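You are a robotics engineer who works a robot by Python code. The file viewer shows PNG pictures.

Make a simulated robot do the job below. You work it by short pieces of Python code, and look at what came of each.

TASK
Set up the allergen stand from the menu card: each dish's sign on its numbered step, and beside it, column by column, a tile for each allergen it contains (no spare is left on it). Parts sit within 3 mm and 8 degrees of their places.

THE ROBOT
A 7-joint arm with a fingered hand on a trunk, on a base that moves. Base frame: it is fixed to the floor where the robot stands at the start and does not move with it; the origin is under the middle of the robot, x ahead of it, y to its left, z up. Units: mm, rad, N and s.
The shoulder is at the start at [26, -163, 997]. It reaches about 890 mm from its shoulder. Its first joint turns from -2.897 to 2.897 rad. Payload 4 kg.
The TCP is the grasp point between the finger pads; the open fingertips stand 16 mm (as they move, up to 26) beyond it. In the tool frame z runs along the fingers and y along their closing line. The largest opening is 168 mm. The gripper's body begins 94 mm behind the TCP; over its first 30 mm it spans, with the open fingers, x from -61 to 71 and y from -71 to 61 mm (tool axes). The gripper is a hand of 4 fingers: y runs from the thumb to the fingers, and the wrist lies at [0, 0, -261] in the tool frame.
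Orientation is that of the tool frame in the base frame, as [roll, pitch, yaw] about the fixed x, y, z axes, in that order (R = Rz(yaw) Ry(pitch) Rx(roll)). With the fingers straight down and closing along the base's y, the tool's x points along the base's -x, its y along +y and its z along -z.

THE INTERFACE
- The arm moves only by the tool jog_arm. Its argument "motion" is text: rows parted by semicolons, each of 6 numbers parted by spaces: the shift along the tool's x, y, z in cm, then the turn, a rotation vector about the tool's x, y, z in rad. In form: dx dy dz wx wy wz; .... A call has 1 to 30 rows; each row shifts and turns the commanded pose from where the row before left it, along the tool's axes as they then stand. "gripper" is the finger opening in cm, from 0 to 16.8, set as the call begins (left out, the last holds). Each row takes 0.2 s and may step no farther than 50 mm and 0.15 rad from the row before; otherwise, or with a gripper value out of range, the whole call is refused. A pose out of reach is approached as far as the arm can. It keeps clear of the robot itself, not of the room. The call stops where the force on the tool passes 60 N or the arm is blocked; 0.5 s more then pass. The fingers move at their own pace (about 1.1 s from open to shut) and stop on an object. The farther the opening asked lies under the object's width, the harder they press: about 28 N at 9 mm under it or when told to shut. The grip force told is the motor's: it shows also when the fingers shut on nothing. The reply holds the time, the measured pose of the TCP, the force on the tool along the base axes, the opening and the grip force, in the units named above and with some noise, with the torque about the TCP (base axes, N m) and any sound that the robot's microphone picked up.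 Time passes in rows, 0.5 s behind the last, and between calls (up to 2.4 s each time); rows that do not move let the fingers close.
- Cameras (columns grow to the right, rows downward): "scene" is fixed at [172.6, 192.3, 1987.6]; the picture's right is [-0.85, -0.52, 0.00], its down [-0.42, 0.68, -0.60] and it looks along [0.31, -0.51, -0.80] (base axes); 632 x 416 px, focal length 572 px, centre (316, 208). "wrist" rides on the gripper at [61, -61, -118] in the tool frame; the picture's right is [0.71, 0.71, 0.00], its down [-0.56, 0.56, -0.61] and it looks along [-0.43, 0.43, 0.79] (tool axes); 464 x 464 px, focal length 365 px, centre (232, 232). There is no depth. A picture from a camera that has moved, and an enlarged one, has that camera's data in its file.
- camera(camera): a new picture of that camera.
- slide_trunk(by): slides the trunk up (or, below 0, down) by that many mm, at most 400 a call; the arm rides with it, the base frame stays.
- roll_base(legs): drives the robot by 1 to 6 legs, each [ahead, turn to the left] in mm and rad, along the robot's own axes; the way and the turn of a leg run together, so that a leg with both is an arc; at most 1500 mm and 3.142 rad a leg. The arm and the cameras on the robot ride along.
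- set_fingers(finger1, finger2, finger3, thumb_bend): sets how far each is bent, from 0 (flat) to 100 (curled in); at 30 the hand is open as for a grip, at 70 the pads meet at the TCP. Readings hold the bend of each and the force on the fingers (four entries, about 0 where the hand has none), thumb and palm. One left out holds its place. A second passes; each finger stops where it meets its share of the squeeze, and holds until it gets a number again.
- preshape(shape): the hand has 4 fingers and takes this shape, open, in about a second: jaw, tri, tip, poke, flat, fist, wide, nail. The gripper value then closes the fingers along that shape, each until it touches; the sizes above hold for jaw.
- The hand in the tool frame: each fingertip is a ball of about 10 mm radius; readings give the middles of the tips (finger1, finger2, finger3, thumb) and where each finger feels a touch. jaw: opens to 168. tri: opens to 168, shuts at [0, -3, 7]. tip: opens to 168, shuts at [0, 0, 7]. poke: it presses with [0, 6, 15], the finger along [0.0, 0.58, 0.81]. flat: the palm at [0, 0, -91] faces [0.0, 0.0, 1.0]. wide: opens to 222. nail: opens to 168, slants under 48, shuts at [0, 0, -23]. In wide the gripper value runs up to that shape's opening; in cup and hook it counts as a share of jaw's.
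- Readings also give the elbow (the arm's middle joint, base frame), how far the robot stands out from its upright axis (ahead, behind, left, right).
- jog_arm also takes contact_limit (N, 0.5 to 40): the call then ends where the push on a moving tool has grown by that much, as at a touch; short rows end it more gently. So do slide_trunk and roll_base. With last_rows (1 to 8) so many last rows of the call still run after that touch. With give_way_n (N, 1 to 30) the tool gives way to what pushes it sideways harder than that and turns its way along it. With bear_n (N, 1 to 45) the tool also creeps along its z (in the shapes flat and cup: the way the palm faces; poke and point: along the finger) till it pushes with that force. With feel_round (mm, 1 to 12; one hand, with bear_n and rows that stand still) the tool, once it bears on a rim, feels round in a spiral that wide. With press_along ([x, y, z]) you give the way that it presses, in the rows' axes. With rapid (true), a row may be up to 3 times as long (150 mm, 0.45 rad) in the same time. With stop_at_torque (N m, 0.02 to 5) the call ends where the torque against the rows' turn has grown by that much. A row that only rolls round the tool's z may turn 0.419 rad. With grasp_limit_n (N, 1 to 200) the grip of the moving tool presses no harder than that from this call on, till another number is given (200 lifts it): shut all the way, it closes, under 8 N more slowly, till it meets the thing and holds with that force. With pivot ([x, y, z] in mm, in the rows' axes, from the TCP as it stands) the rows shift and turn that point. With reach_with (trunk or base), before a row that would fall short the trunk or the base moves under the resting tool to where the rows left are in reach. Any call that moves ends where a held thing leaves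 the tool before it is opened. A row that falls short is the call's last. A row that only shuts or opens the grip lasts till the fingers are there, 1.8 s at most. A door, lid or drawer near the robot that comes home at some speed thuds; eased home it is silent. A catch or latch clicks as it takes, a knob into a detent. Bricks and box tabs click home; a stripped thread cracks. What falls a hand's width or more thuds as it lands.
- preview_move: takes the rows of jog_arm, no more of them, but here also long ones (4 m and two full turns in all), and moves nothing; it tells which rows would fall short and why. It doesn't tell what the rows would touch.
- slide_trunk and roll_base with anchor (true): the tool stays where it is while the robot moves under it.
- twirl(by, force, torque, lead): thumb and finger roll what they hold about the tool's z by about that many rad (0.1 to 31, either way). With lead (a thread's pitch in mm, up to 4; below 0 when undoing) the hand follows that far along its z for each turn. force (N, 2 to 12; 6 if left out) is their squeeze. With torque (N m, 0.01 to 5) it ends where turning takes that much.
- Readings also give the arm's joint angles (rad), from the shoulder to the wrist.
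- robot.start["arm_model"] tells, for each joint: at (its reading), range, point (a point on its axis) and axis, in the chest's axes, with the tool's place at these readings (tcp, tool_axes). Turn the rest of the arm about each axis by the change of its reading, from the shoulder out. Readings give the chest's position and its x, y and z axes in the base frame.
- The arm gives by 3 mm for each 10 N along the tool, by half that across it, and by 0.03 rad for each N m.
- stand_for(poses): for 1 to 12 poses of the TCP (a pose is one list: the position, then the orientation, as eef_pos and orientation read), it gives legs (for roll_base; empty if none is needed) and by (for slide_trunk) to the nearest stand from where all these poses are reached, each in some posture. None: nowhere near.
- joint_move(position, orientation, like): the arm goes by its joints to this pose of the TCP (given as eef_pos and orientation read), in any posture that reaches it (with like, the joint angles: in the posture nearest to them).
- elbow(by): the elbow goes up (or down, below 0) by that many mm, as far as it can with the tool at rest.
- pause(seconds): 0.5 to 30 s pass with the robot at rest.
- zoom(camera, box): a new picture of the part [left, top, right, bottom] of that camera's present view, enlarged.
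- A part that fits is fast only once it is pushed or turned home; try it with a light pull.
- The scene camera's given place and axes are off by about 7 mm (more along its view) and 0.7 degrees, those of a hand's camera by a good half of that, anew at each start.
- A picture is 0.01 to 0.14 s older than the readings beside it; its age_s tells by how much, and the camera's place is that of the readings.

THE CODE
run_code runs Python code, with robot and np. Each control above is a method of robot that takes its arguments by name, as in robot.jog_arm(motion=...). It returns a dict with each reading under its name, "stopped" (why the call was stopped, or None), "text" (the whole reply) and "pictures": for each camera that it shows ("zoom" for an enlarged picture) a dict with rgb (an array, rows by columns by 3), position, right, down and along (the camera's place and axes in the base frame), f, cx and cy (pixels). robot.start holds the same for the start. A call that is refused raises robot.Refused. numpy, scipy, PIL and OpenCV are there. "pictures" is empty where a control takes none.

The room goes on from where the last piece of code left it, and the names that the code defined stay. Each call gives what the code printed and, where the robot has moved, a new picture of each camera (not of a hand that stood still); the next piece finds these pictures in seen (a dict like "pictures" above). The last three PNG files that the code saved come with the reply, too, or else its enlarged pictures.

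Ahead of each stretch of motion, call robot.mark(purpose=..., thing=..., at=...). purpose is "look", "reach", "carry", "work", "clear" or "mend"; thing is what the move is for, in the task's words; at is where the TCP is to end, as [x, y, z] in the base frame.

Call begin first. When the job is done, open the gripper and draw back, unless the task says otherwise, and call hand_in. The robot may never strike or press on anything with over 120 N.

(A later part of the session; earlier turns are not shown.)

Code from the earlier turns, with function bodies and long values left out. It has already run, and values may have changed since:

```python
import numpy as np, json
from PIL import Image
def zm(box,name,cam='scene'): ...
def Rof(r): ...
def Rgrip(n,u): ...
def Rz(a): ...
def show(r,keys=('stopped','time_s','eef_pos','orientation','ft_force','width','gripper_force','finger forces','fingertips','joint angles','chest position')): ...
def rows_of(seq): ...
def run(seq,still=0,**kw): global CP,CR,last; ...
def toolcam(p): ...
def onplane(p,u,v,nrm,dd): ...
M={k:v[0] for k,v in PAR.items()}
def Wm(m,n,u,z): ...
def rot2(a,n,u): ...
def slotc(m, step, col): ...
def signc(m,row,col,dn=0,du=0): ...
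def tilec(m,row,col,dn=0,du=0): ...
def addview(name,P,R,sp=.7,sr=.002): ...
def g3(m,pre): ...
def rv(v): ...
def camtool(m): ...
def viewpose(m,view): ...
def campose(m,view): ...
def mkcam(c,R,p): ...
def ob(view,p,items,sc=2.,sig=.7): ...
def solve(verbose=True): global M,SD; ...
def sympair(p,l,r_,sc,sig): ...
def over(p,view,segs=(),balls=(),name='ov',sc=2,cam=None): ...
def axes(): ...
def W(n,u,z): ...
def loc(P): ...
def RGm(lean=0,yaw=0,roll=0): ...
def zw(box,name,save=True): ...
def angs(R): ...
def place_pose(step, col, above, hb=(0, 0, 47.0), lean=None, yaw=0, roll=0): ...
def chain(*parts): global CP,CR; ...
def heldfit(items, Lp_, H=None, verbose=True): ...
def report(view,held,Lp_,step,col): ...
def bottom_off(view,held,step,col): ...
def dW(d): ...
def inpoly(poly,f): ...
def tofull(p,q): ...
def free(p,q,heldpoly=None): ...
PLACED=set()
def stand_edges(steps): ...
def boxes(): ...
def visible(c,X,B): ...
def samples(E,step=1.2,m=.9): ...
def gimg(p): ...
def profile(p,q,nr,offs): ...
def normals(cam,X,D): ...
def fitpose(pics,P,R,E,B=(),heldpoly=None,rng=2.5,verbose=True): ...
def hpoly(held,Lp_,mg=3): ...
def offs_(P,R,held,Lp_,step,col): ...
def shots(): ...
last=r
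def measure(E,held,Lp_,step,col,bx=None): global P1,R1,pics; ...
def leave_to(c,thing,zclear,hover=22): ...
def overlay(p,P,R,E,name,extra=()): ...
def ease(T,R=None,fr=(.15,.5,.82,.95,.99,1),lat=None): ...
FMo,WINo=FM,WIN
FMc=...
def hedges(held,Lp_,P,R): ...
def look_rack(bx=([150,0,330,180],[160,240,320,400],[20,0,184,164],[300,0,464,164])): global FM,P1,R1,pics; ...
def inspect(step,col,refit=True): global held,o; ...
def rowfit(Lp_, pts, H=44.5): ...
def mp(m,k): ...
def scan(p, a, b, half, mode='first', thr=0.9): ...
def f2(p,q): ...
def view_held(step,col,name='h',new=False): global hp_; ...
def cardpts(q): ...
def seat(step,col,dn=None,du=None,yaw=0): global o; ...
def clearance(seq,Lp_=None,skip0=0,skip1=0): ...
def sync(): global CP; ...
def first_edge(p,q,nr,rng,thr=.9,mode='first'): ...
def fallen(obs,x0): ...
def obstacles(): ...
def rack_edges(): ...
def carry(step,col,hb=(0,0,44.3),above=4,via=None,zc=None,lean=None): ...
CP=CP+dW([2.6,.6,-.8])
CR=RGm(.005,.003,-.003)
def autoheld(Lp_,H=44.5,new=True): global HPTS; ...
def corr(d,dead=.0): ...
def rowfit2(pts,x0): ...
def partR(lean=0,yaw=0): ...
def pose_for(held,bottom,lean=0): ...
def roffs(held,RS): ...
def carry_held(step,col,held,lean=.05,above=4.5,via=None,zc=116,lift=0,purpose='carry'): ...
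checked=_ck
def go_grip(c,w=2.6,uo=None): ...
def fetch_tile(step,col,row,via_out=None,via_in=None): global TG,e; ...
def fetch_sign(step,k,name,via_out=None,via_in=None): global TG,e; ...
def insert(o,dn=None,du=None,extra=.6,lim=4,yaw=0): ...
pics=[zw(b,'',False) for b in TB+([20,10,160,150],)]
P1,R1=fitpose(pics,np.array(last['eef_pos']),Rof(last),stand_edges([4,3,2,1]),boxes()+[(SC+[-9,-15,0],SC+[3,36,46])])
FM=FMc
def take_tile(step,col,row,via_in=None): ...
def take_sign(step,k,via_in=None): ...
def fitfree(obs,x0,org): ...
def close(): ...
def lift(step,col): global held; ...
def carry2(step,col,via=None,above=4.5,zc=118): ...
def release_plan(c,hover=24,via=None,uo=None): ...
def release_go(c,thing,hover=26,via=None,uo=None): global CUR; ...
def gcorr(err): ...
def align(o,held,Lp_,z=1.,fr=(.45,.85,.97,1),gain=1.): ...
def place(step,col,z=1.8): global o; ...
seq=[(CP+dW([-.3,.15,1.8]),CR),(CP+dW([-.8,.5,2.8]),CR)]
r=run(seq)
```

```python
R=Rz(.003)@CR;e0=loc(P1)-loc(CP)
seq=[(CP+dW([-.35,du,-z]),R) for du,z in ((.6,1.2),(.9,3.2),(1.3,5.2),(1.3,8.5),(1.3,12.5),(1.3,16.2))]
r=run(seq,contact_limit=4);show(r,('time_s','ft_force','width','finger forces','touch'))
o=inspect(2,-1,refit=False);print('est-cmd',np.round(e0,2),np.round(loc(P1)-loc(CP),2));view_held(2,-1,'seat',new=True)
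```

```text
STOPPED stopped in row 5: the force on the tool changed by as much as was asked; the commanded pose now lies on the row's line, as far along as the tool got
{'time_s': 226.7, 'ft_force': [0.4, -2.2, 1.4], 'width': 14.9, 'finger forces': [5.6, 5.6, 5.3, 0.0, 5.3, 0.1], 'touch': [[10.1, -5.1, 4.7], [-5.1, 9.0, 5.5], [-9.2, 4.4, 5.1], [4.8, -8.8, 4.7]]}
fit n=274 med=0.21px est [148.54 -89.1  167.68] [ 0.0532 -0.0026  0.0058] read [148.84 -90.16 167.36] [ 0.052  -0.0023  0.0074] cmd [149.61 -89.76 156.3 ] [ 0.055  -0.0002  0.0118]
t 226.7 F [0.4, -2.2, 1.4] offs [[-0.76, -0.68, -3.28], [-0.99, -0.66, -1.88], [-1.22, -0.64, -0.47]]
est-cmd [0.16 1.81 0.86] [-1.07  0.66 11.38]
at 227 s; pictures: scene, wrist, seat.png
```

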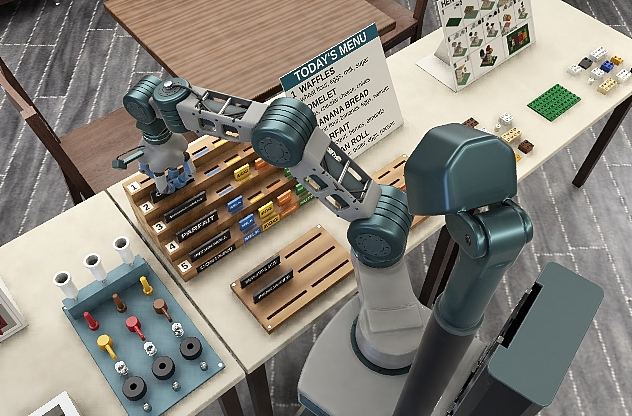

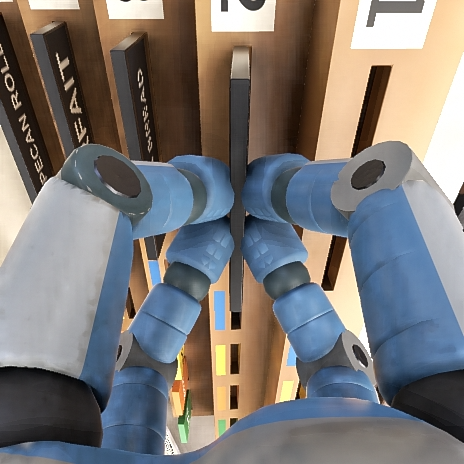

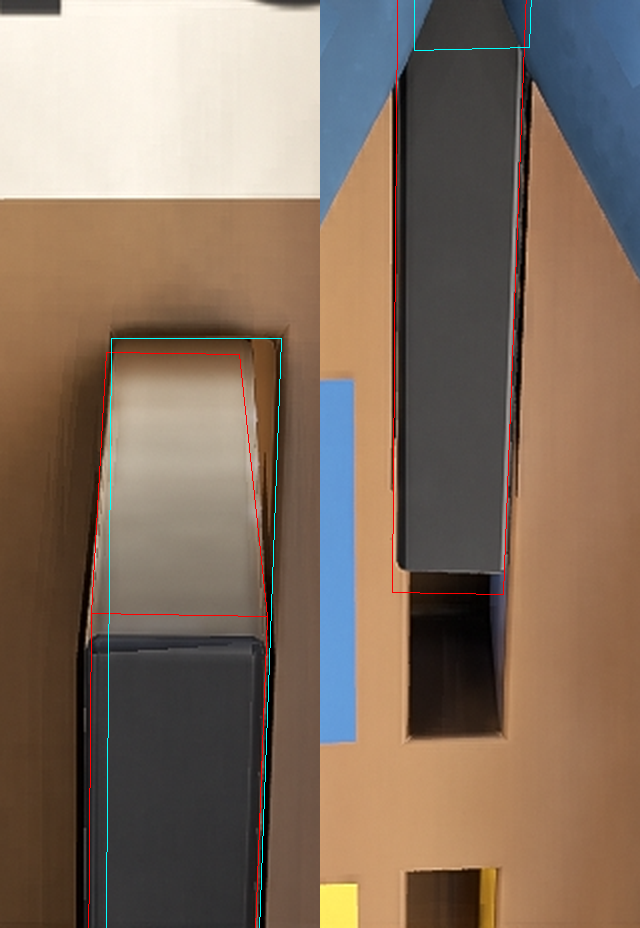

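```python
CP=W(149.61,-89.76,167.2)
print(HPTS)
a=zw([215,30,265,90],'a',False);b=zw([215,285,265,345],'b',False)
im=Image.new('RGB',(1400,840))
for k,p in enumerate((a,b)):
    print(p['rgb'].shape,p['f'],p['cx'],p['cy'])
    im.paste(Image.fromarray(p['rgb']).resize((700,840),Image.LANCZOS),(700*k,0))
im.save('ab.png')
zm([140,165,200,205],'s1')
```

```text
[(0, (0, 55.0, -44.5), (np.float64(463.1587633451959), np.float64(353.6959288256221)), 'xy'), (1, (0, -55.0, 0), array([440.84626335, 593.30604982]), 'y'), (0, (0, 55.0, 0), array([445.48683274, 615.25642705]), 'y'), (0, (0, np.float64(52.094691503930946), 0), array([467.12740214, 708.06781495]), 'x'), (1, (0, np.float64(-50.5712234948092), 0), array([419.09626335, 537.61921708]), 'x')]
(464, 464, 3) 2825.3 170.1 1562.1
(464, 464, 3) 2825.3 170.1 -409.9
s1 (416, 632, 3) {'position': array([ 172.6,  192.3, 1987.6]), 'right': array([-0.8541, -0.5202,  0.    ]), 'down': array([-0.4167,  0.6842, -0.5985]), 'along': array([ 0.3113, -0.5112, -0.8011]), 'f': 5943.3, 'cx': 1834.4, 'cy': 447.2, 'age_s': 0.092}
at 227 s; pictures: ab.png, s1.png
```

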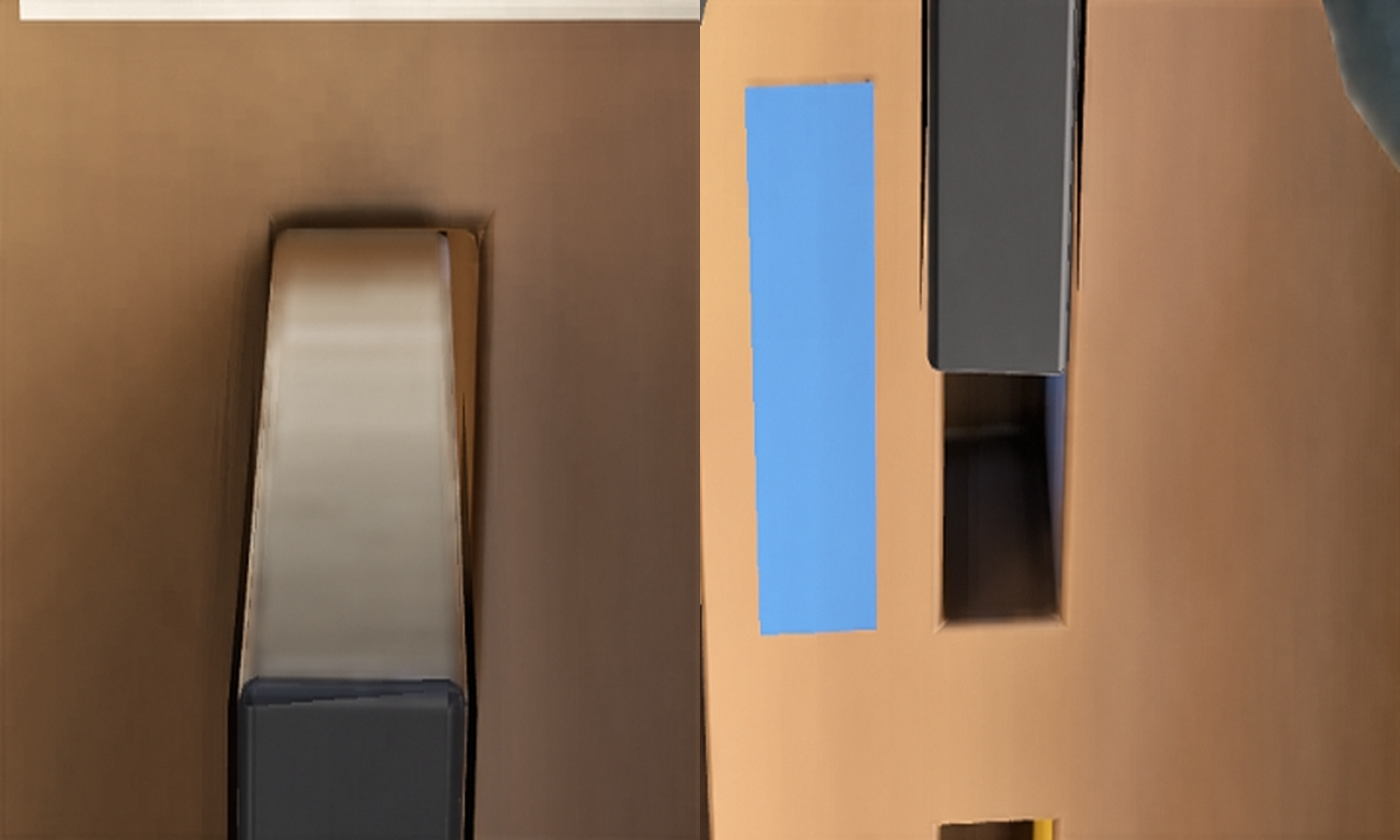

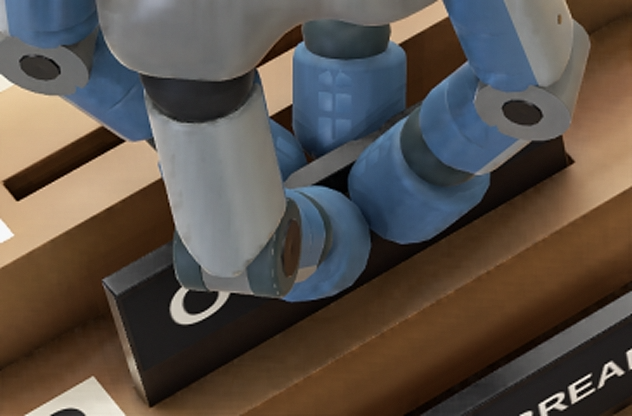

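```python
xb=(215-5+ (275+445)/2/700*60 -190)*9.28
pts=[(0,(0,55.,-44.5),(xb,338.),'xy'),(1,(0,-55.,0),(0,571.6),'y'),(0,(0,55.,0),(0,637.5),'y'),
     (0,(0,52.,0),((210+(240+467)/2/700*60-190)*9.28,0),'x'),(1,(0,-54.,0),((210+(228+366)/2/700*60-190)*9.28,0),'x')]
held=rowfit(110,pts)
o=inspect(2,-1,refit=False);view_held(2,-1,'seat')
```

```text
held [0.261, -0.067, -0.332, 0.004, -0.022, -0.006] res [-0.0, 0.0, -0.0, -0.0, 0.0, 0.0]
fit n=274 med=0.20px est [148.54 -89.09 167.68] [ 0.0533 -0.0026  0.0058] read [148.84 -90.16 167.36] [ 0.052  -0.0023  0.0074] cmd [149.61 -89.76 167.2 ] [ 0.055  -0.0002  0.0118]
t 226.7 F [0.4, -2.2, 1.4] offs [[-0.48, 0.21, -2.0], [-0.51, 0.21, -2.1], [-0.53, 0.21, -2.21]]
at 227 s; pictures: seat.png
```

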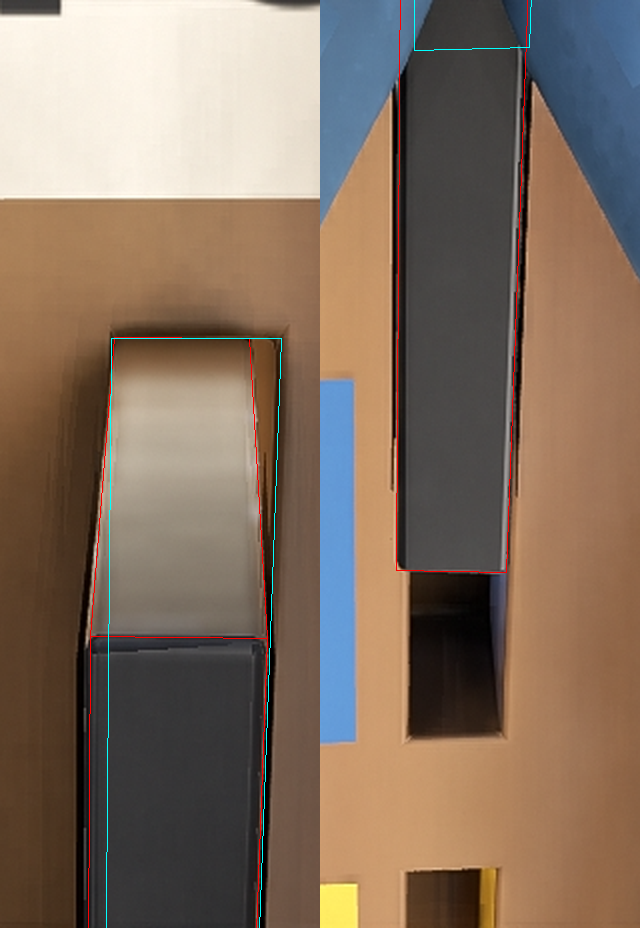

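```python
e0=loc(P1)-loc(CP)
seq=[(CP+dW([dn,du,-z]),CR) for dn,du,z in ((.6,-.4,.3),(.8,-.5,3),(.9,-.5,6.5),(.9,-.5,10.2))]
r=run(seq,contact_limit=4.5);show(r,('time_s','ft_force','width','finger forces','touch'))
o=inspect(2,-1,refit=False);print('est-cmd',np.round(e0,2),np.round(loc(P1)-loc(CP),2));view_held(2,-1,'seat',new=True)
```

```text
STOPPED stopped in row 4: the force on the tool changed by as much as was asked; the commanded pose now lies on the row's line, as far along as the tool got
{'time_s': 228.2, 'ft_force': [-2.2, -4.6, 2.8], 'width': 14.9, 'finger forces': [5.8, 5.7, 5.0, 0.0, 6.5, 0.0], 'touch': [[9.0, -4.7, 5.7], [-4.9, 8.7, 5.4], [-8.8, 5.0, 4.7], [4.6, -7.8, 4.2]]}
fit n=266 med=0.18px est [149.84 -90.56 164.71] [ 0.0525 -0.0021  0.0053] read [150.91 -91.89 164.66] [ 0.052  -0.0023  0.0074] cmd [150.51 -90.26 157.  ] [ 0.055  -0.0002  0.0118]
t 228.2 F [-2.2, -4.6, 2.8] offs [[0.81, -1.23, -4.94], [0.76, -1.23, -5.08], [0.71, -1.23, -5.21]]
est-cmd [-1.07  0.67  0.48] [-0.67 -0.3   7.71]
at 228 s; pictures: scene, wrist, seat.png
```

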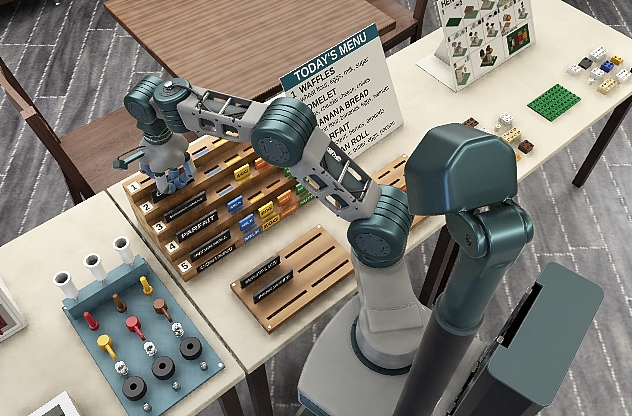

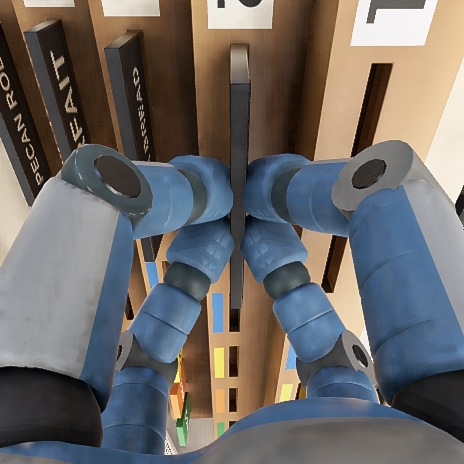

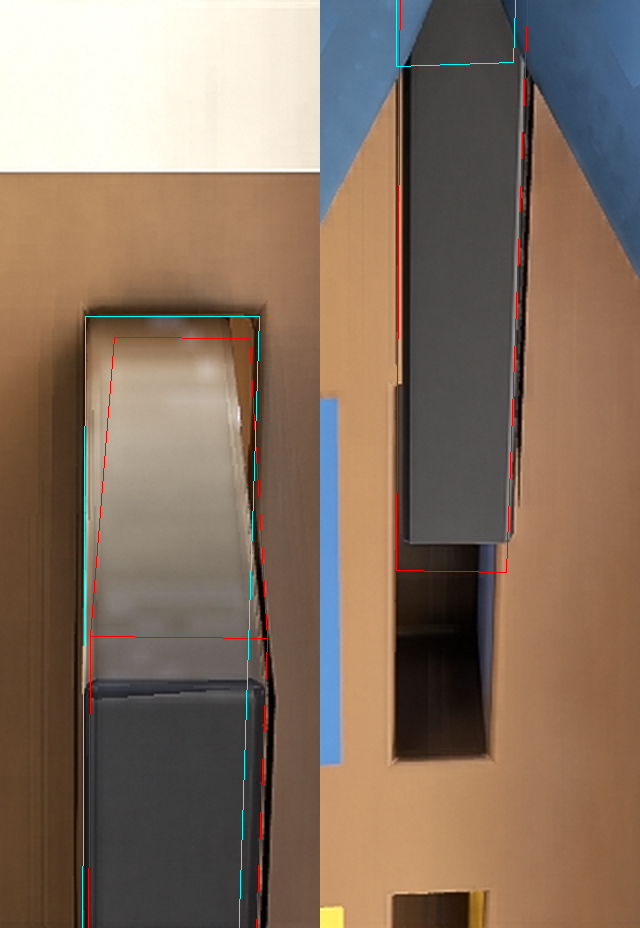

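```python
CP=W(150.51,-90.26,164.0)
pts=[(0,(0,55.,-44.5),(290+158.,317.),'xy'),(1,(0,-55.,0),(0,542.),'y'),(0,(0,55.,0),(0,682.),'y'),
     (0,(0,52.,0),(290+176.,0),'x'),(1,(0,-54.,0),(290+458-320.,0),'x')]
held=rowfit(110,pts)
o=inspect(2,-1,refit=False);view_held(2,-1,'seat')
a=zw([220,32,260,72],'a')
zm([140,170,180,200],'s1')
print(last['torque'])
```

```text
held [0.406, -0.711, -0.35, 0.049, 0.001, -0.002] res [0.0, 0.0, 0.0, -0.0, -0.0, -0.0]
fit n=268 med=0.19px est [149.84 -90.56 164.71] [ 0.0526 -0.0021  0.0053] read [150.91 -91.89 164.66] [ 0.052  -0.0023  0.0074] cmd [150.51 -90.26 164.  ] [ 0.055  -0.0002  0.0118]
t 228.2 F [-2.2, -4.6, 2.8] offs [[-0.42, 0.07, -2.5], [-0.12, 0.13, -5.1], [0.17, 0.19, -7.7]]
s1 (416, 632, 3) {'position': array([ 172.6,  192.3, 1987.6]), 'right': array([-0.8541, -0.5202,  0.    ]), 'down': array([-0.4167,  0.6842, -0.5985]), 'along': array([ 0.3113, -0.5112, -0.8011]), 'f': 7924.5, 'cx': 2479.2, 'cy': 526.9, 'age_s': 0.078}
[0.06, 0.01, 0.03]
at 228 s; pictures: seat.png, a.png, s1.png
```

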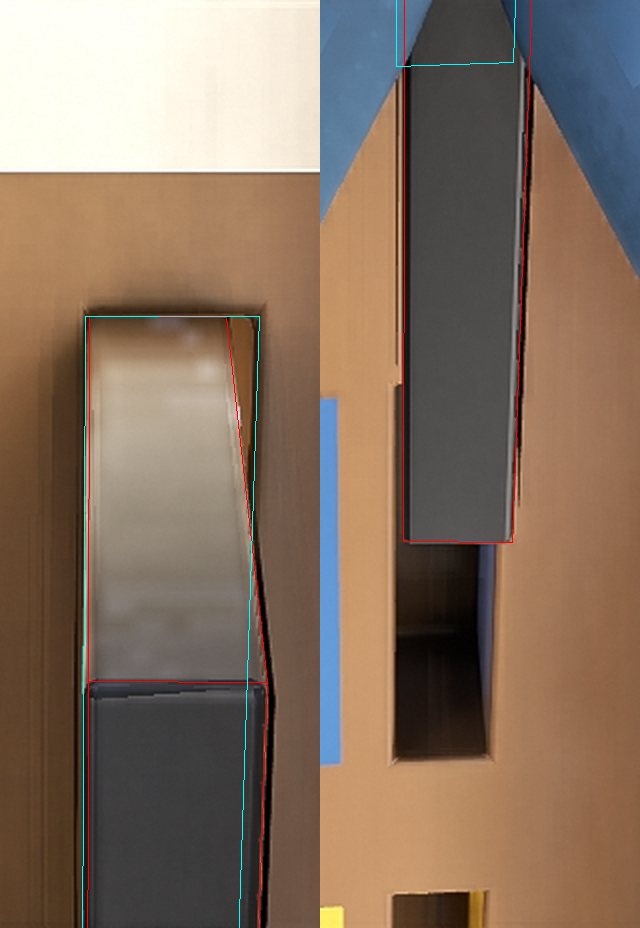

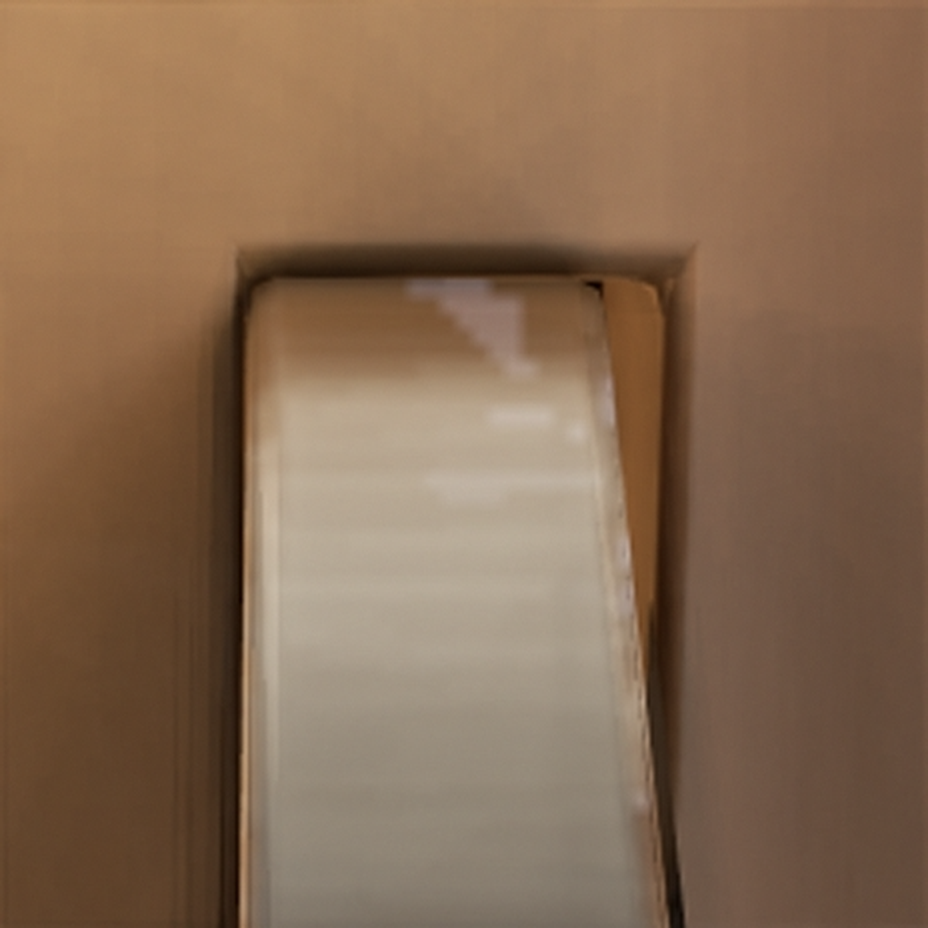

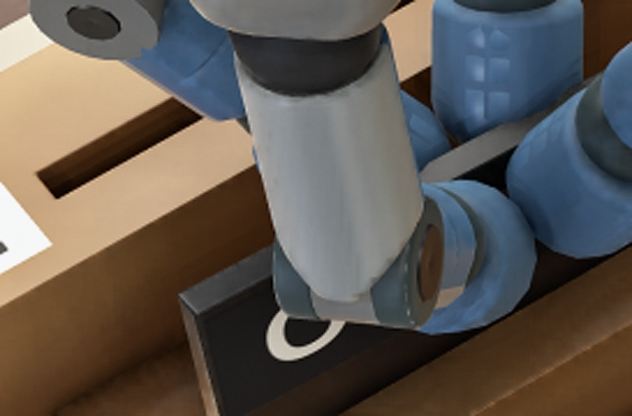

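```python
robot.mark(purpose='clear',thing='OMELET sign',at=[float(v) for v in CP])
r=run([],still=1,gripper=2.2);show(r,('time_s','ft_force','width','finger forces','touch'))
o=inspect(2,-1,refit=False)
def seated(step,col,P=None,R=None,dz=-11.9,lean=0):
    # the pose in the hand that a seated part would have
    P=P1 if P is None else P;R=R1 if R is None else R
    Rp=partR(lean);b=W(*(slotc(M,step,col)+[0,0,dz]));top=b+Rp@np.array([0,0,44.5])
    return R.T@(top-P),R.T@Rp,44.5
held=seated(2,-1);view_held(2,-1,'seat',new=True)
```

```text
{'time_s': 230.4, 'ft_force': [0.2, -0.6, 0.1], 'width': 22.2, 'finger forces': [0.0, 0.1, 0.0, 0.1, 0.0, 0.0], 'touch': None}
fit n=276 med=0.20px est [149.76 -90.97 165.09] [ 0.0526 -0.003   0.0065] read [150.82 -92.23 165.06] [ 0.0513 -0.0017  0.0045] cmd [150.51 -90.26 164.  ] [ 0.055  -0.0002  0.0118]
t 230.4 F [0.2, -0.6, 0.1] offs [[-0.57, -0.38, -2.17], [-0.21, -0.32, -4.72], [0.16, -0.26, -7.27]]
at 231 s; pictures: scene, wrist, seat.png
```

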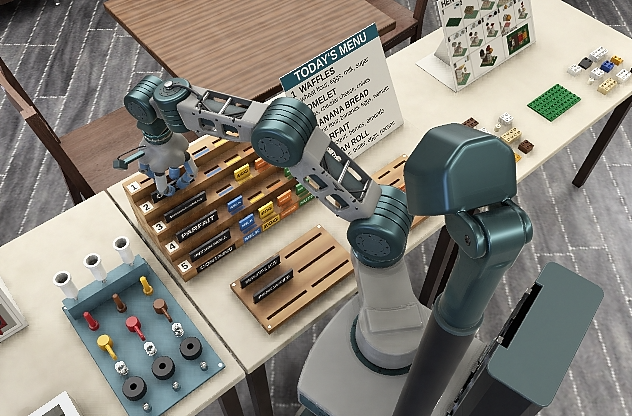

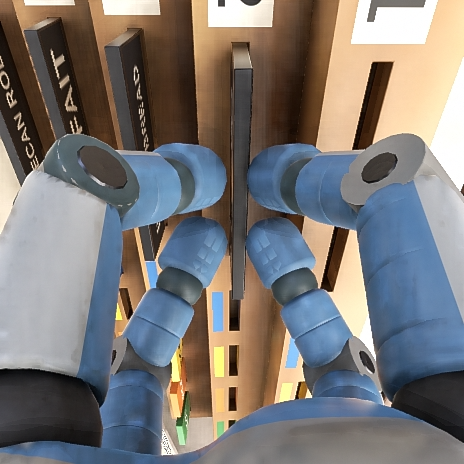

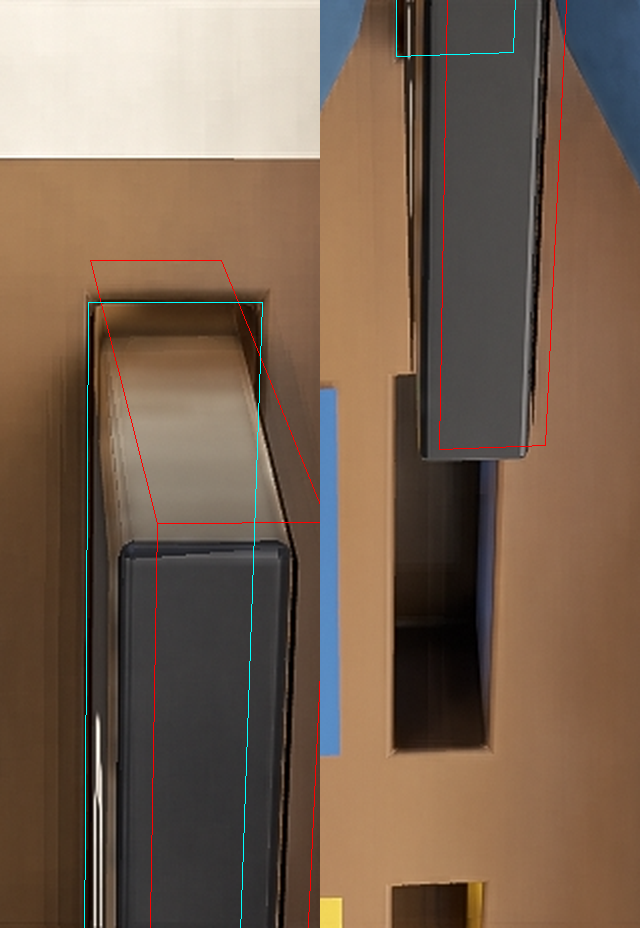

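```python
PLACED.add((2,-1))
RT=Rz(-np.pi/4)@RGm();n_,u_=axes();print(np.round(np.array([n_,u_,[0,0,1]])@RT,3))
Ph=W(-123,-520,96)
l=loc(CP)
seq=chain(([CP-CR[:,2]*12],None,dict(acc=7,v1=10)),([W(l[0]-3,l[1]-4,l[2]+34),W(-60,-420,140),Ph],RT,dict(v0=12,rad=[18,80])))
checked(seq,None,20,0)
robot.mark(purpose='mend',thing='leaning MILK tile',at=[float(v) for v in W(-123,-519.1,40)]);CUR='MILK tile'
r=run(seq);show(r,('time_s','ft_force','width','finger forces','chest position','joint angles'))
```

```text
[[ 1. -0.  0.]
 [-0. -1.  0.]
 [ 0.  0. -1.]]
clear [('(2, -1)', np.float64(11.3)), ('step1', np.float64(19.1)), ('leaning', np.float64(26.0))] card 97.8
{'time_s': 234.5, 'ft_force': [-0.5, 0.3, -0.3], 'width': 21.7, 'finger forces': [0.0, 0.0, 0.0, 0.1, 0.0, 0.0], 'chest position': [218.1, -289.7, 1075.6], 'joint angles': [1.895, -1.286, 0.269, 2.016, -0.005, 0.862, 1.204]}
at 235 s; pictures: scene, wrist
```

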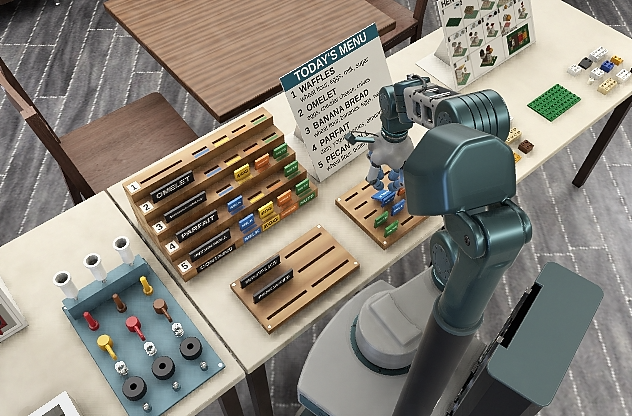

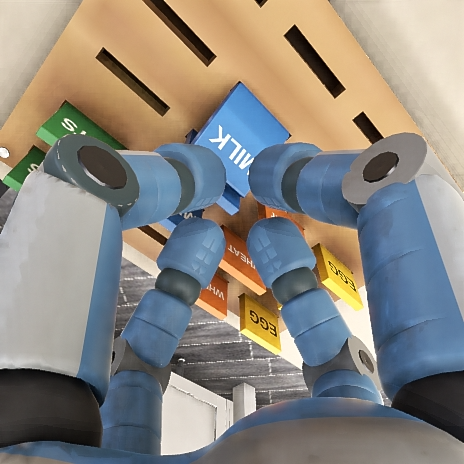

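```python
r=robot.preshape(shape='tip');last=r;show(r,('time_s','eef_pos','width','fingertips','bend'))
p=robot.camera(camera='wrist')['pictures']['wrist']
Image.fromarray(p['rgb']).resize((928,928),Image.LANCZOS).save('w0.png')
```

```text
{'time_s': 235.4, 'eef_pos': [475.3, -667.5, 899.5], 'width': 167.9, 'fingertips': [[115.6, -0.1, -7.2], [0.2, 92.5, 8.5], [-115.5, 0.7, -6.1], [0.1, -92.5, 7.2]], 'bend': [12.0, 31.0, 13.0, 30.0]}
at 235 s; pictures: scene, wrist, w0.png
```

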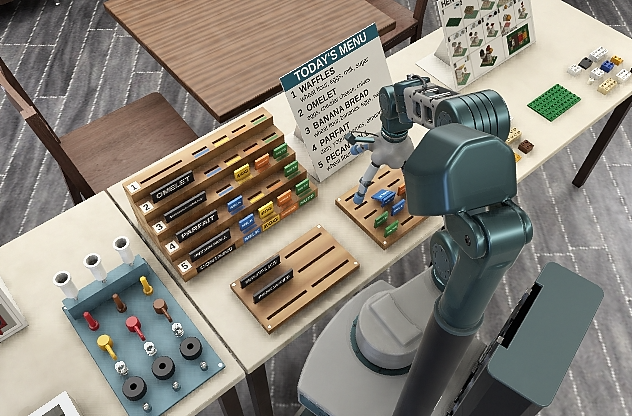

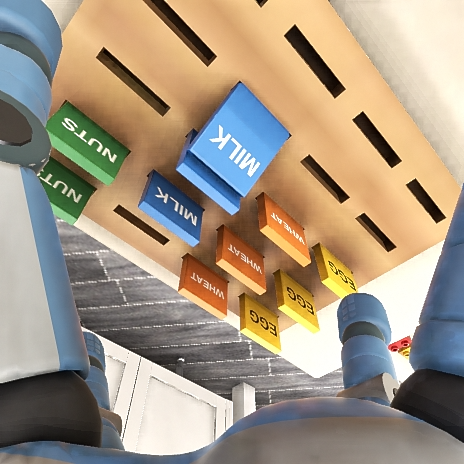

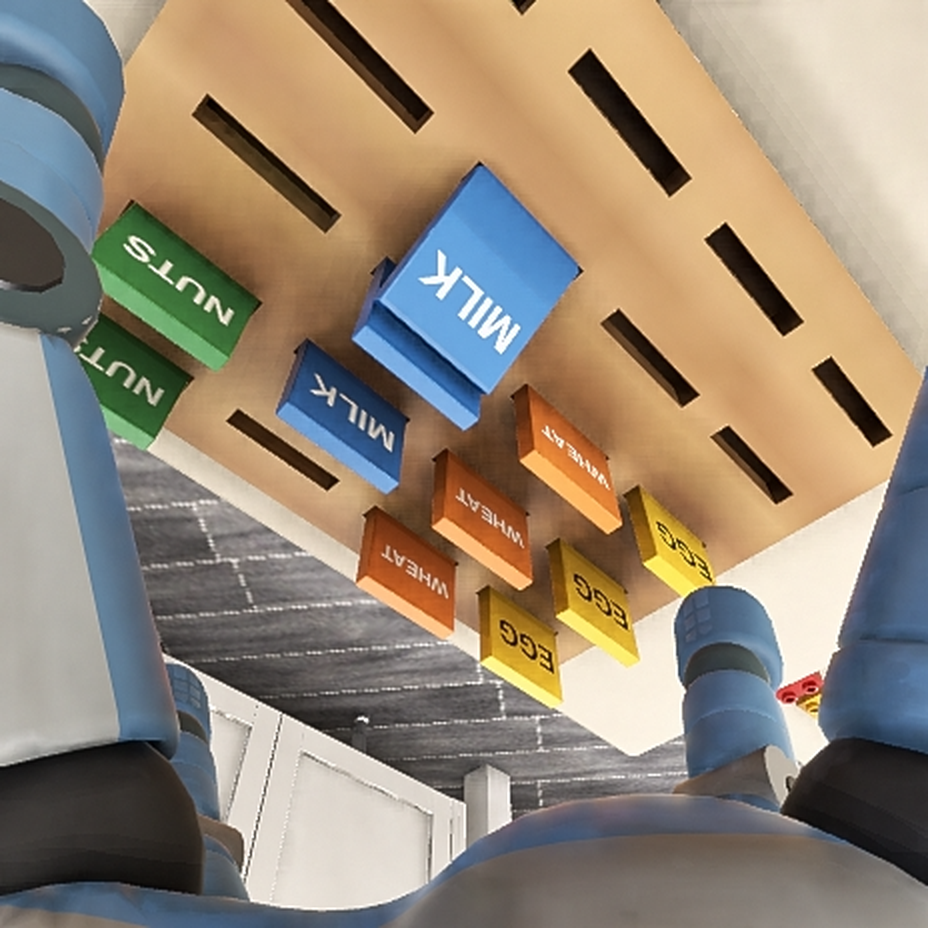

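```python
def look_tip(bx=([150,0,330,180],[40,20,200,180],[290,90,450,250]),mask=None):
    global P1,R1,pics,FM
    FM=np.array(mask if mask is not None else [[0,0],[60,0],[60,460],[0,460]],float)
    pics=[zw(b,'',False) for b in bx];E,B=rack_edges()
    P1,R1=fitpose(pics,np.array(last['eef_pos']),Rof(last),E,B);FM=FMc;return P1,R1
print(np.shape(FMo))
look_tip()
def lean_edges(b,th,yaw=0):
    ax=np.array([-np.sin(th),0,np.cos(th)]);nn=np.array([np.cos(th),0,np.sin(th)]);uu=np.array([0,1.,0]);Ry=Rz(yaw)
    f=lambda a,c,s:W(*(np.array(b)+Ry@(nn*a*2.92+uu*c*20+ax*s*44.5)))
    E=[]
    for a in(-1,1):
        for c in(-1,1): E.append((f(a,c,0),f(a,c,1)))
        for s in(0,1): E.append((f(a,-1,s),f(a,1,s)))
    for c in(-1,1):
        for s in(0,1): E.append((f(-1,c,s),f(1,c,s)))
    return E
p=zw([160,70,310,220],'',False)
overlay(p,P1,R1,lean_edges([-102.6,-519.1,19.1],np.radians(54)),'ov')
```

```text
(19, 2)
fit n=310 med=0.25px est [-125.42 -519.96   98.14] [-0.0032  0.0022 -0.7858] read [-125.54 -520.08   99.06] [-0.0014  0.0034 -0.7859] cmd [-123. -520.   96.] [ 0.      0.     -0.7854]
at 235 s; pictures: ov.png
```

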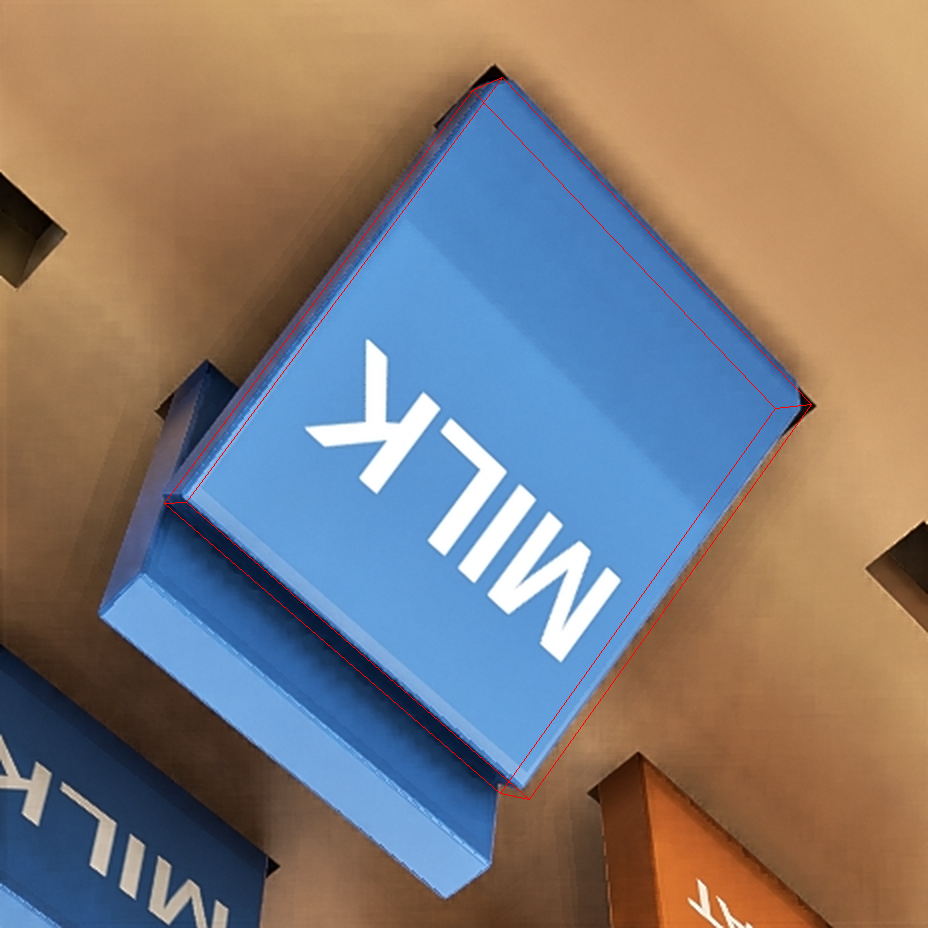

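```python
want=W(-123.3,-518.8,40.8);T=want-dW([-1.5,.8,.6])
r=run(ease(T,fr=(.06,.22,.48,.76,.94,1),lat=(.3,.7,1,1,1,1)),gripper=5.2);show(r,('time_s','ft_force','width','finger forces','fingertips'))
p=robot.camera(camera='wrist')['pictures']['wrist']
Image.fromarray(p['rgb']).resize((928,928),Image.LANCZOS).save('w0.png')
```

```text
{'time_s': 237.2, 'ft_force': [0.3, 0.7, -0.7], 'width': 58.5, 'finger forces': [0.0, 0.1, 0.1, 0.1, 0.0, 0.0], 'fingertips': [[123.8, 0.0, -12.9], [-0.5, 40.9, 7.6], [-124.1, -0.2, -12.2], [-0.2, -37.6, 6.3]]}
at 237 s; pictures: scene, wrist, w0.png
```

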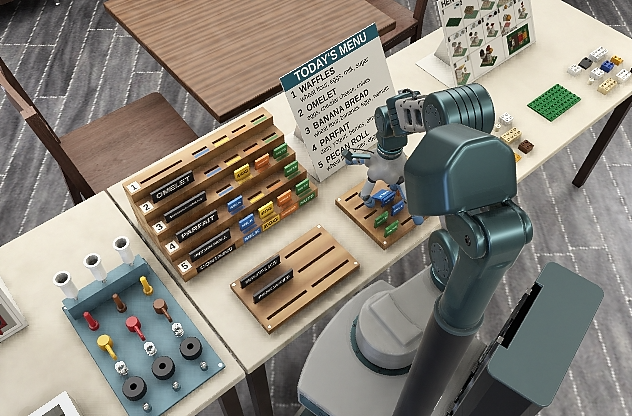

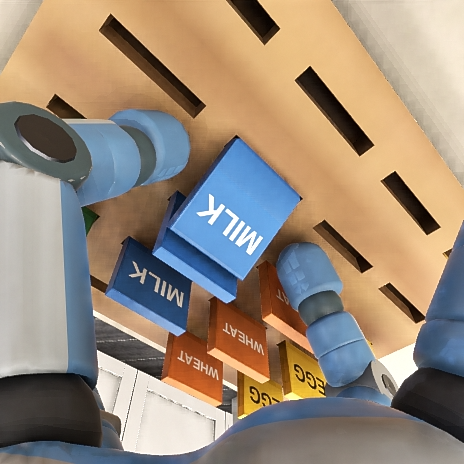

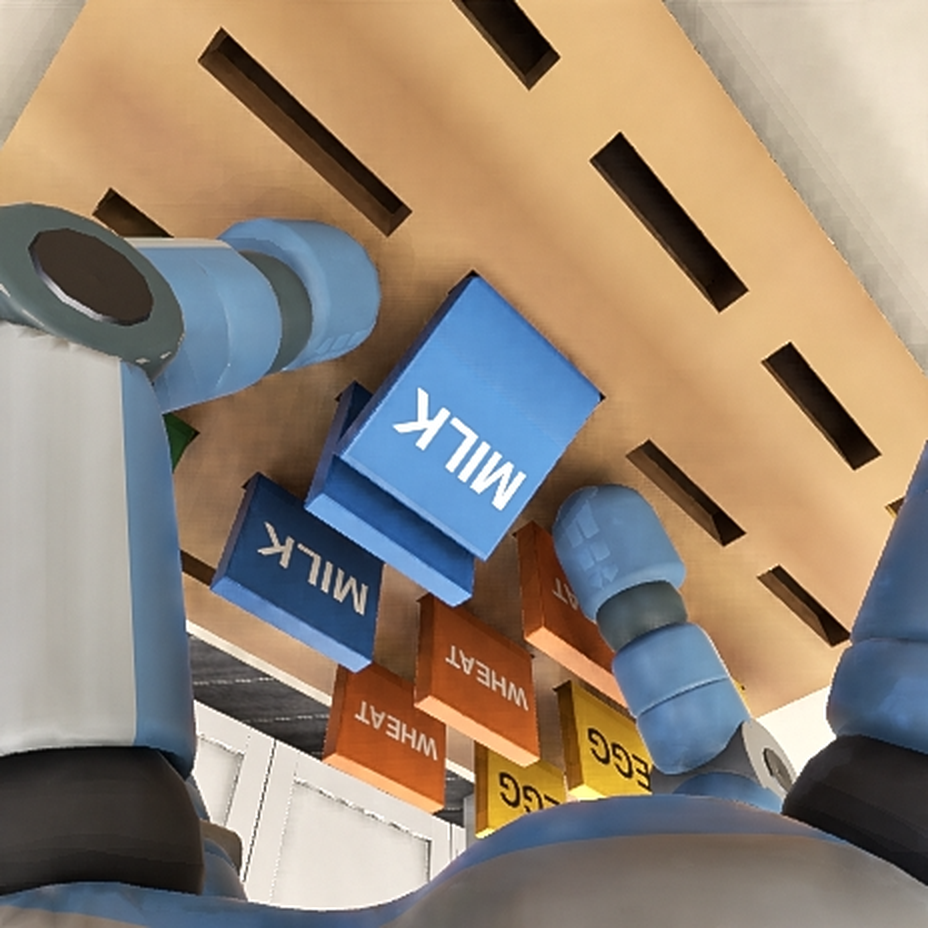

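```python
MT=[[0,95],[120,105],[195,115],[195,190],[100,230],[100,464],[0,464]]
BT=([80,0,290,125],[280,50,440,210],[300,160,440,300])
look_tip(([90,0,220,130],[280,50,400,170],[305,160,445,300]),MT)
def pinch_at(): return loc(P1+R1@np.array([0,0,7.]))
q=pinch_at();th=np.radians(54);d=q-np.array([-102.6,-518.8,19.1])
print('pinch',q,'s',-d[0]*np.sin(th)+d[2]*np.cos(th),'off plane',d[0]*np.cos(th)+d[2]*np.sin(th),'du',d[1])
p=zw([140,110,340,310],'',False)
overlay(p,P1,R1,lean_edges([-102.6,-518.8,19.1],np.radians(54))+[(P1+R1@np.array([0,-20,7.]),P1+R1@np.array([0,20,7.]))],'ov')
```

```text
fit n=165 med=0.25px est [-121.02 -518.6    39.23] [-0.0048  0.0014 -0.7856] read [-121.45 -517.21   40.56] [-0.0033  0.0026 -0.7859] cmd [-121.8 -519.6   40.2] [ 0.      0.     -0.7854]
pinch [-121.05 -518.58   32.23] s 22.64398390881795 off plane -0.2222447686530753 du 0.2199999999999136
at 237 s; pictures: ov.png
```

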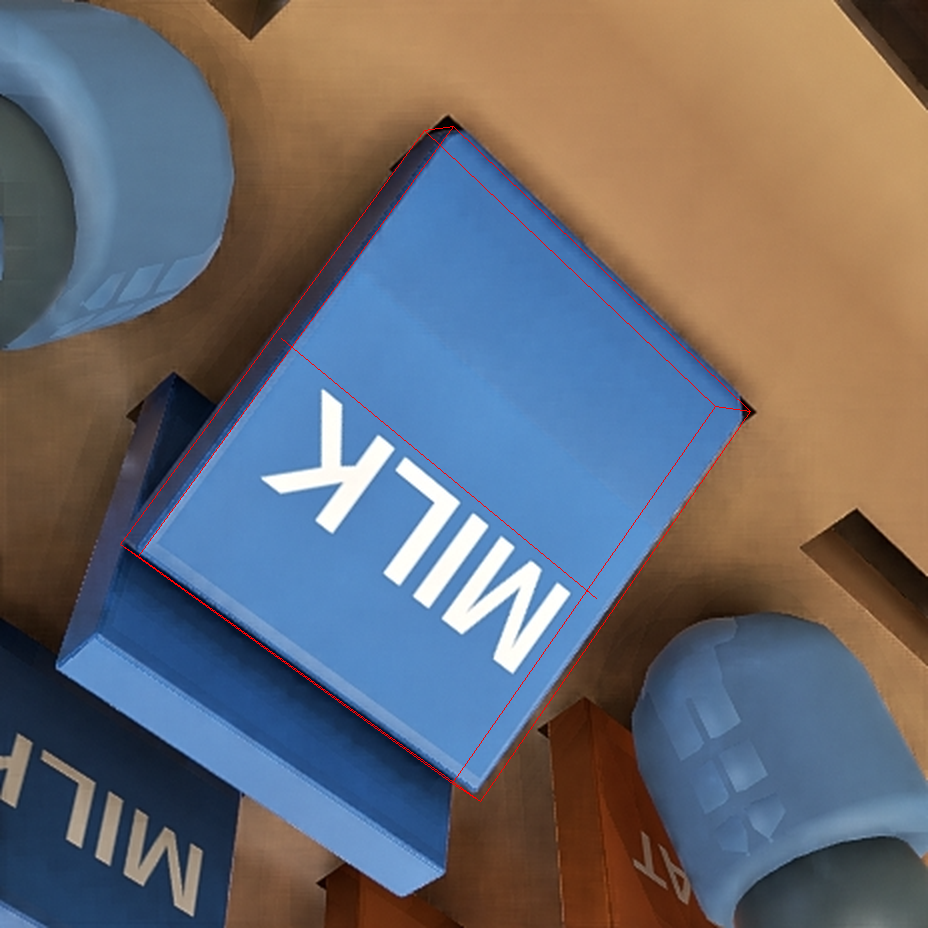

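```python
r=run(ease(CP+dW([-2.2,0,1.5]),fr=(.6,1)),gripper=4.6);show(r,('time_s','ft_force','width','finger forces','fingertips'))
BT=([90,0,220,130],[280,50,400,170],[305,160,445,300])
look_tip(BT,MT)
q=pinch_at();d=q-np.array([-102.6,-518.8,19.1])
s_=-d[0]*np.sin(th)+d[2]*np.cos(th);off=d[0]*np.cos(th)+d[2]*np.sin(th)
print('pinch',q,'s',s_,'off plane',off,'du',d[1])
if abs(off)<1.2 and abs(d[1])<1.3 and max(r['finger forces'])<.5:
    r=run([],still=1,gripper=3.0,grasp_limit_n=4);show(r,('time_s','ft_force','width','gripper_force','finger forces','fingertips','touch'))
    look_tip(BT,MT)
p=zw([140,110,340,310],'',False)
overlay(p,P1,R1,lean_edges([-102.6,-518.8,19.1],np.radians(54))+[(P1+R1@np.array([0,-20,7.]),P1+R1@np.array([0,20,7.]))],'ov')
```

```text
{'time_s': 238.2, 'ft_force': [0.1, 0.3, -0.3], 'width': 48.8, 'finger forces': [0.0, 0.0, 0.1, 0.0, 0.0, 0.0], 'fingertips': [[122.2, 0.0, -12.0], [-0.2, 31.5, 5.3], [-121.5, 0.1, -11.1], [0.1, -31.4, 4.1]]}
fit n=173 med=0.25px est [-123.47 -519.8    41.29] [-0.0031  0.0019 -0.7859] read [-123.87 -519.4    41.06] [-0.0014  0.0034 -0.7859] cmd [-124.  -519.6   41.7] [ 0.      0.     -0.7854]
pinch [-123.49 -519.78   34.29] s 25.82882299481532 off plane 0.010134224165684103 du -0.9800000000000182
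{'time_s': 239.2, 'ft_force': [0.4, 0.3, 0.8], 'width': 38.3, 'gripper_force': 4.4, 'finger forces': [0.0, 3.2, 0.1, 0.1, 3.2, 0.1], 'fingertips': [[120.1, 0.6, -10.9], [0.2, 28.4, 6.1], [-120.7, -0.3, -9.7], [0.0, -26.7, 6.3]], 'touch': [None, [0.0, 19.8, 5.9], None, [0.5, -19.7, 6.6]]}
fit n=173 med=0.25px est [-123.41 -519.7    41.27] [-0.0038  0.0015 -0.7857] read [-123.81 -519.28   41.06] [-0.0014  0.0034 -0.7859] cmd [-124.  -519.6   41.7] [ 0.      0.     -0.7854]
at 239 s; pictures: scene, wrist, ov.png
```

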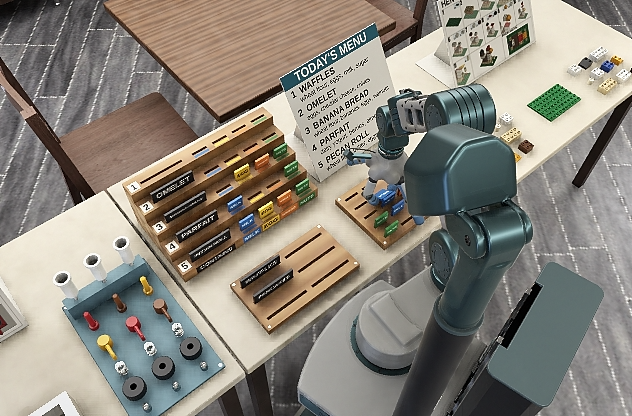

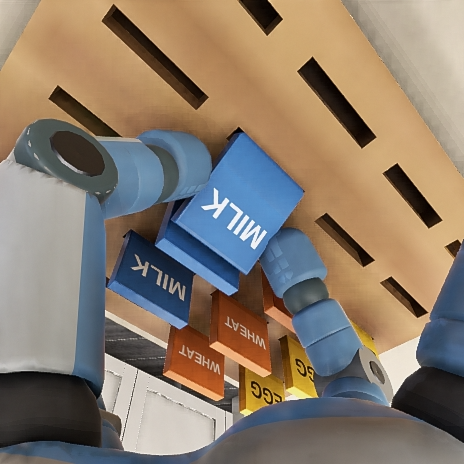

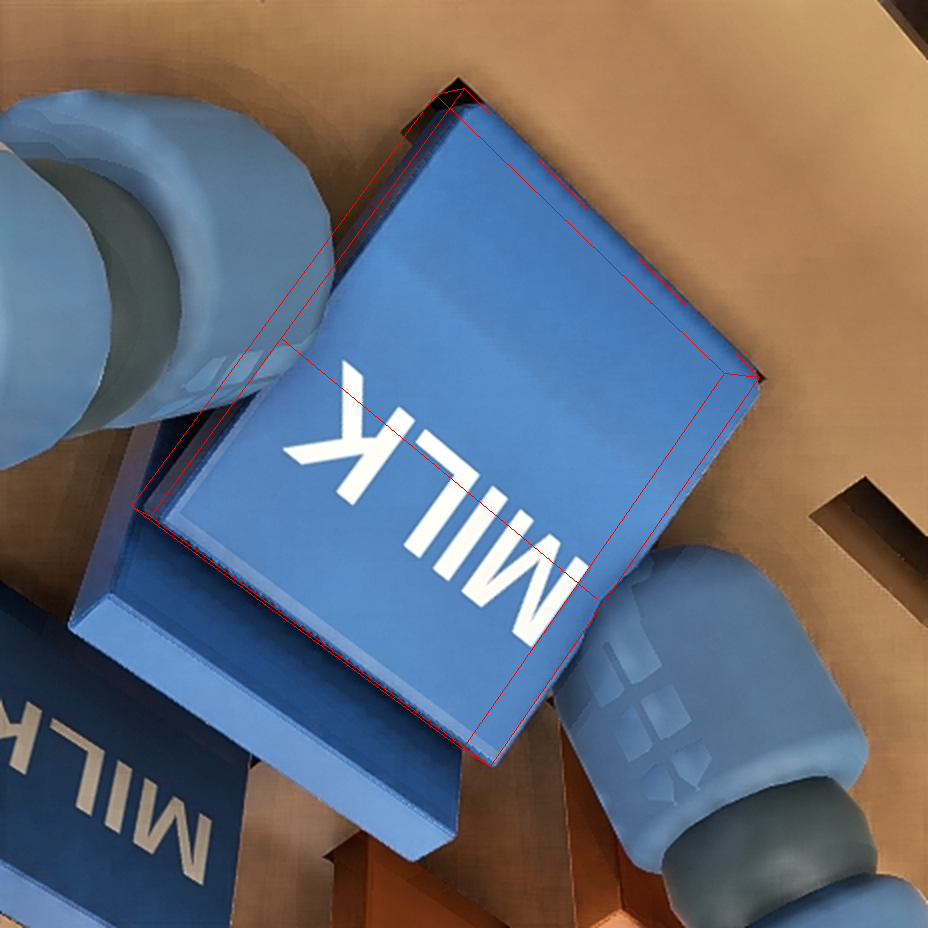

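```python
Q=np.array([-100.85,20.]);p0=np.array([-123.4,35.0]);C0=CP.copy()
def arc(a,rr,du=0):
    a=np.radians(a);q=Q+rr*np.array([-np.sin(a),np.cos(a)])-p0;return (C0+dW([q[0],du,q[1]]),CR)
robot.mark(purpose='mend',thing='leaning MILK tile',at=[float(v) for v in arc(3,24)[0]])
r=run([arc(55,25.8,.2),arc(48,25,.5),arc(38,24.6,.5),arc(27,24.4,.5)]);show(r,('time_s','ft_force','width','finger forces','touch'))
look_tip(([90,0,220,130],[280,50,400,170],[305,160,445,300]),MT);print(pinch_at())
p=zw([140,90,340,290],'',False)
overlay(p,P1,R1,lean_edges([-102.0,-519.2,19.4],np.radians(25))+[(P1+R1@np.array([0,-20,6.2]),P1+R1@np.array([0,20,6.2]))],'ov')
```

```text
{'time_s': 240.5, 'ft_force': [-1.1, 0.0, 0.9], 'width': 35.2, 'finger forces': [0.0, 1.6, 0.1, 0.0, 1.4, 0.0], 'touch': [None, [0.3, 20.1, 5.7], None, [0.6, -20.0, 6.1]]}
fit n=164 med=0.24px est [-111.76 -518.74   48.47] [-0.0051  0.0012 -0.7854] read [-112.18 -517.76   49.06] [-0.0014  0.0034 -0.7859] cmd [-112.53 -519.1    48.44] [ 0.      0.     -0.7854]
[-111.79 -518.72   41.47]
at 241 s; pictures: scene, wrist, ov.png
```

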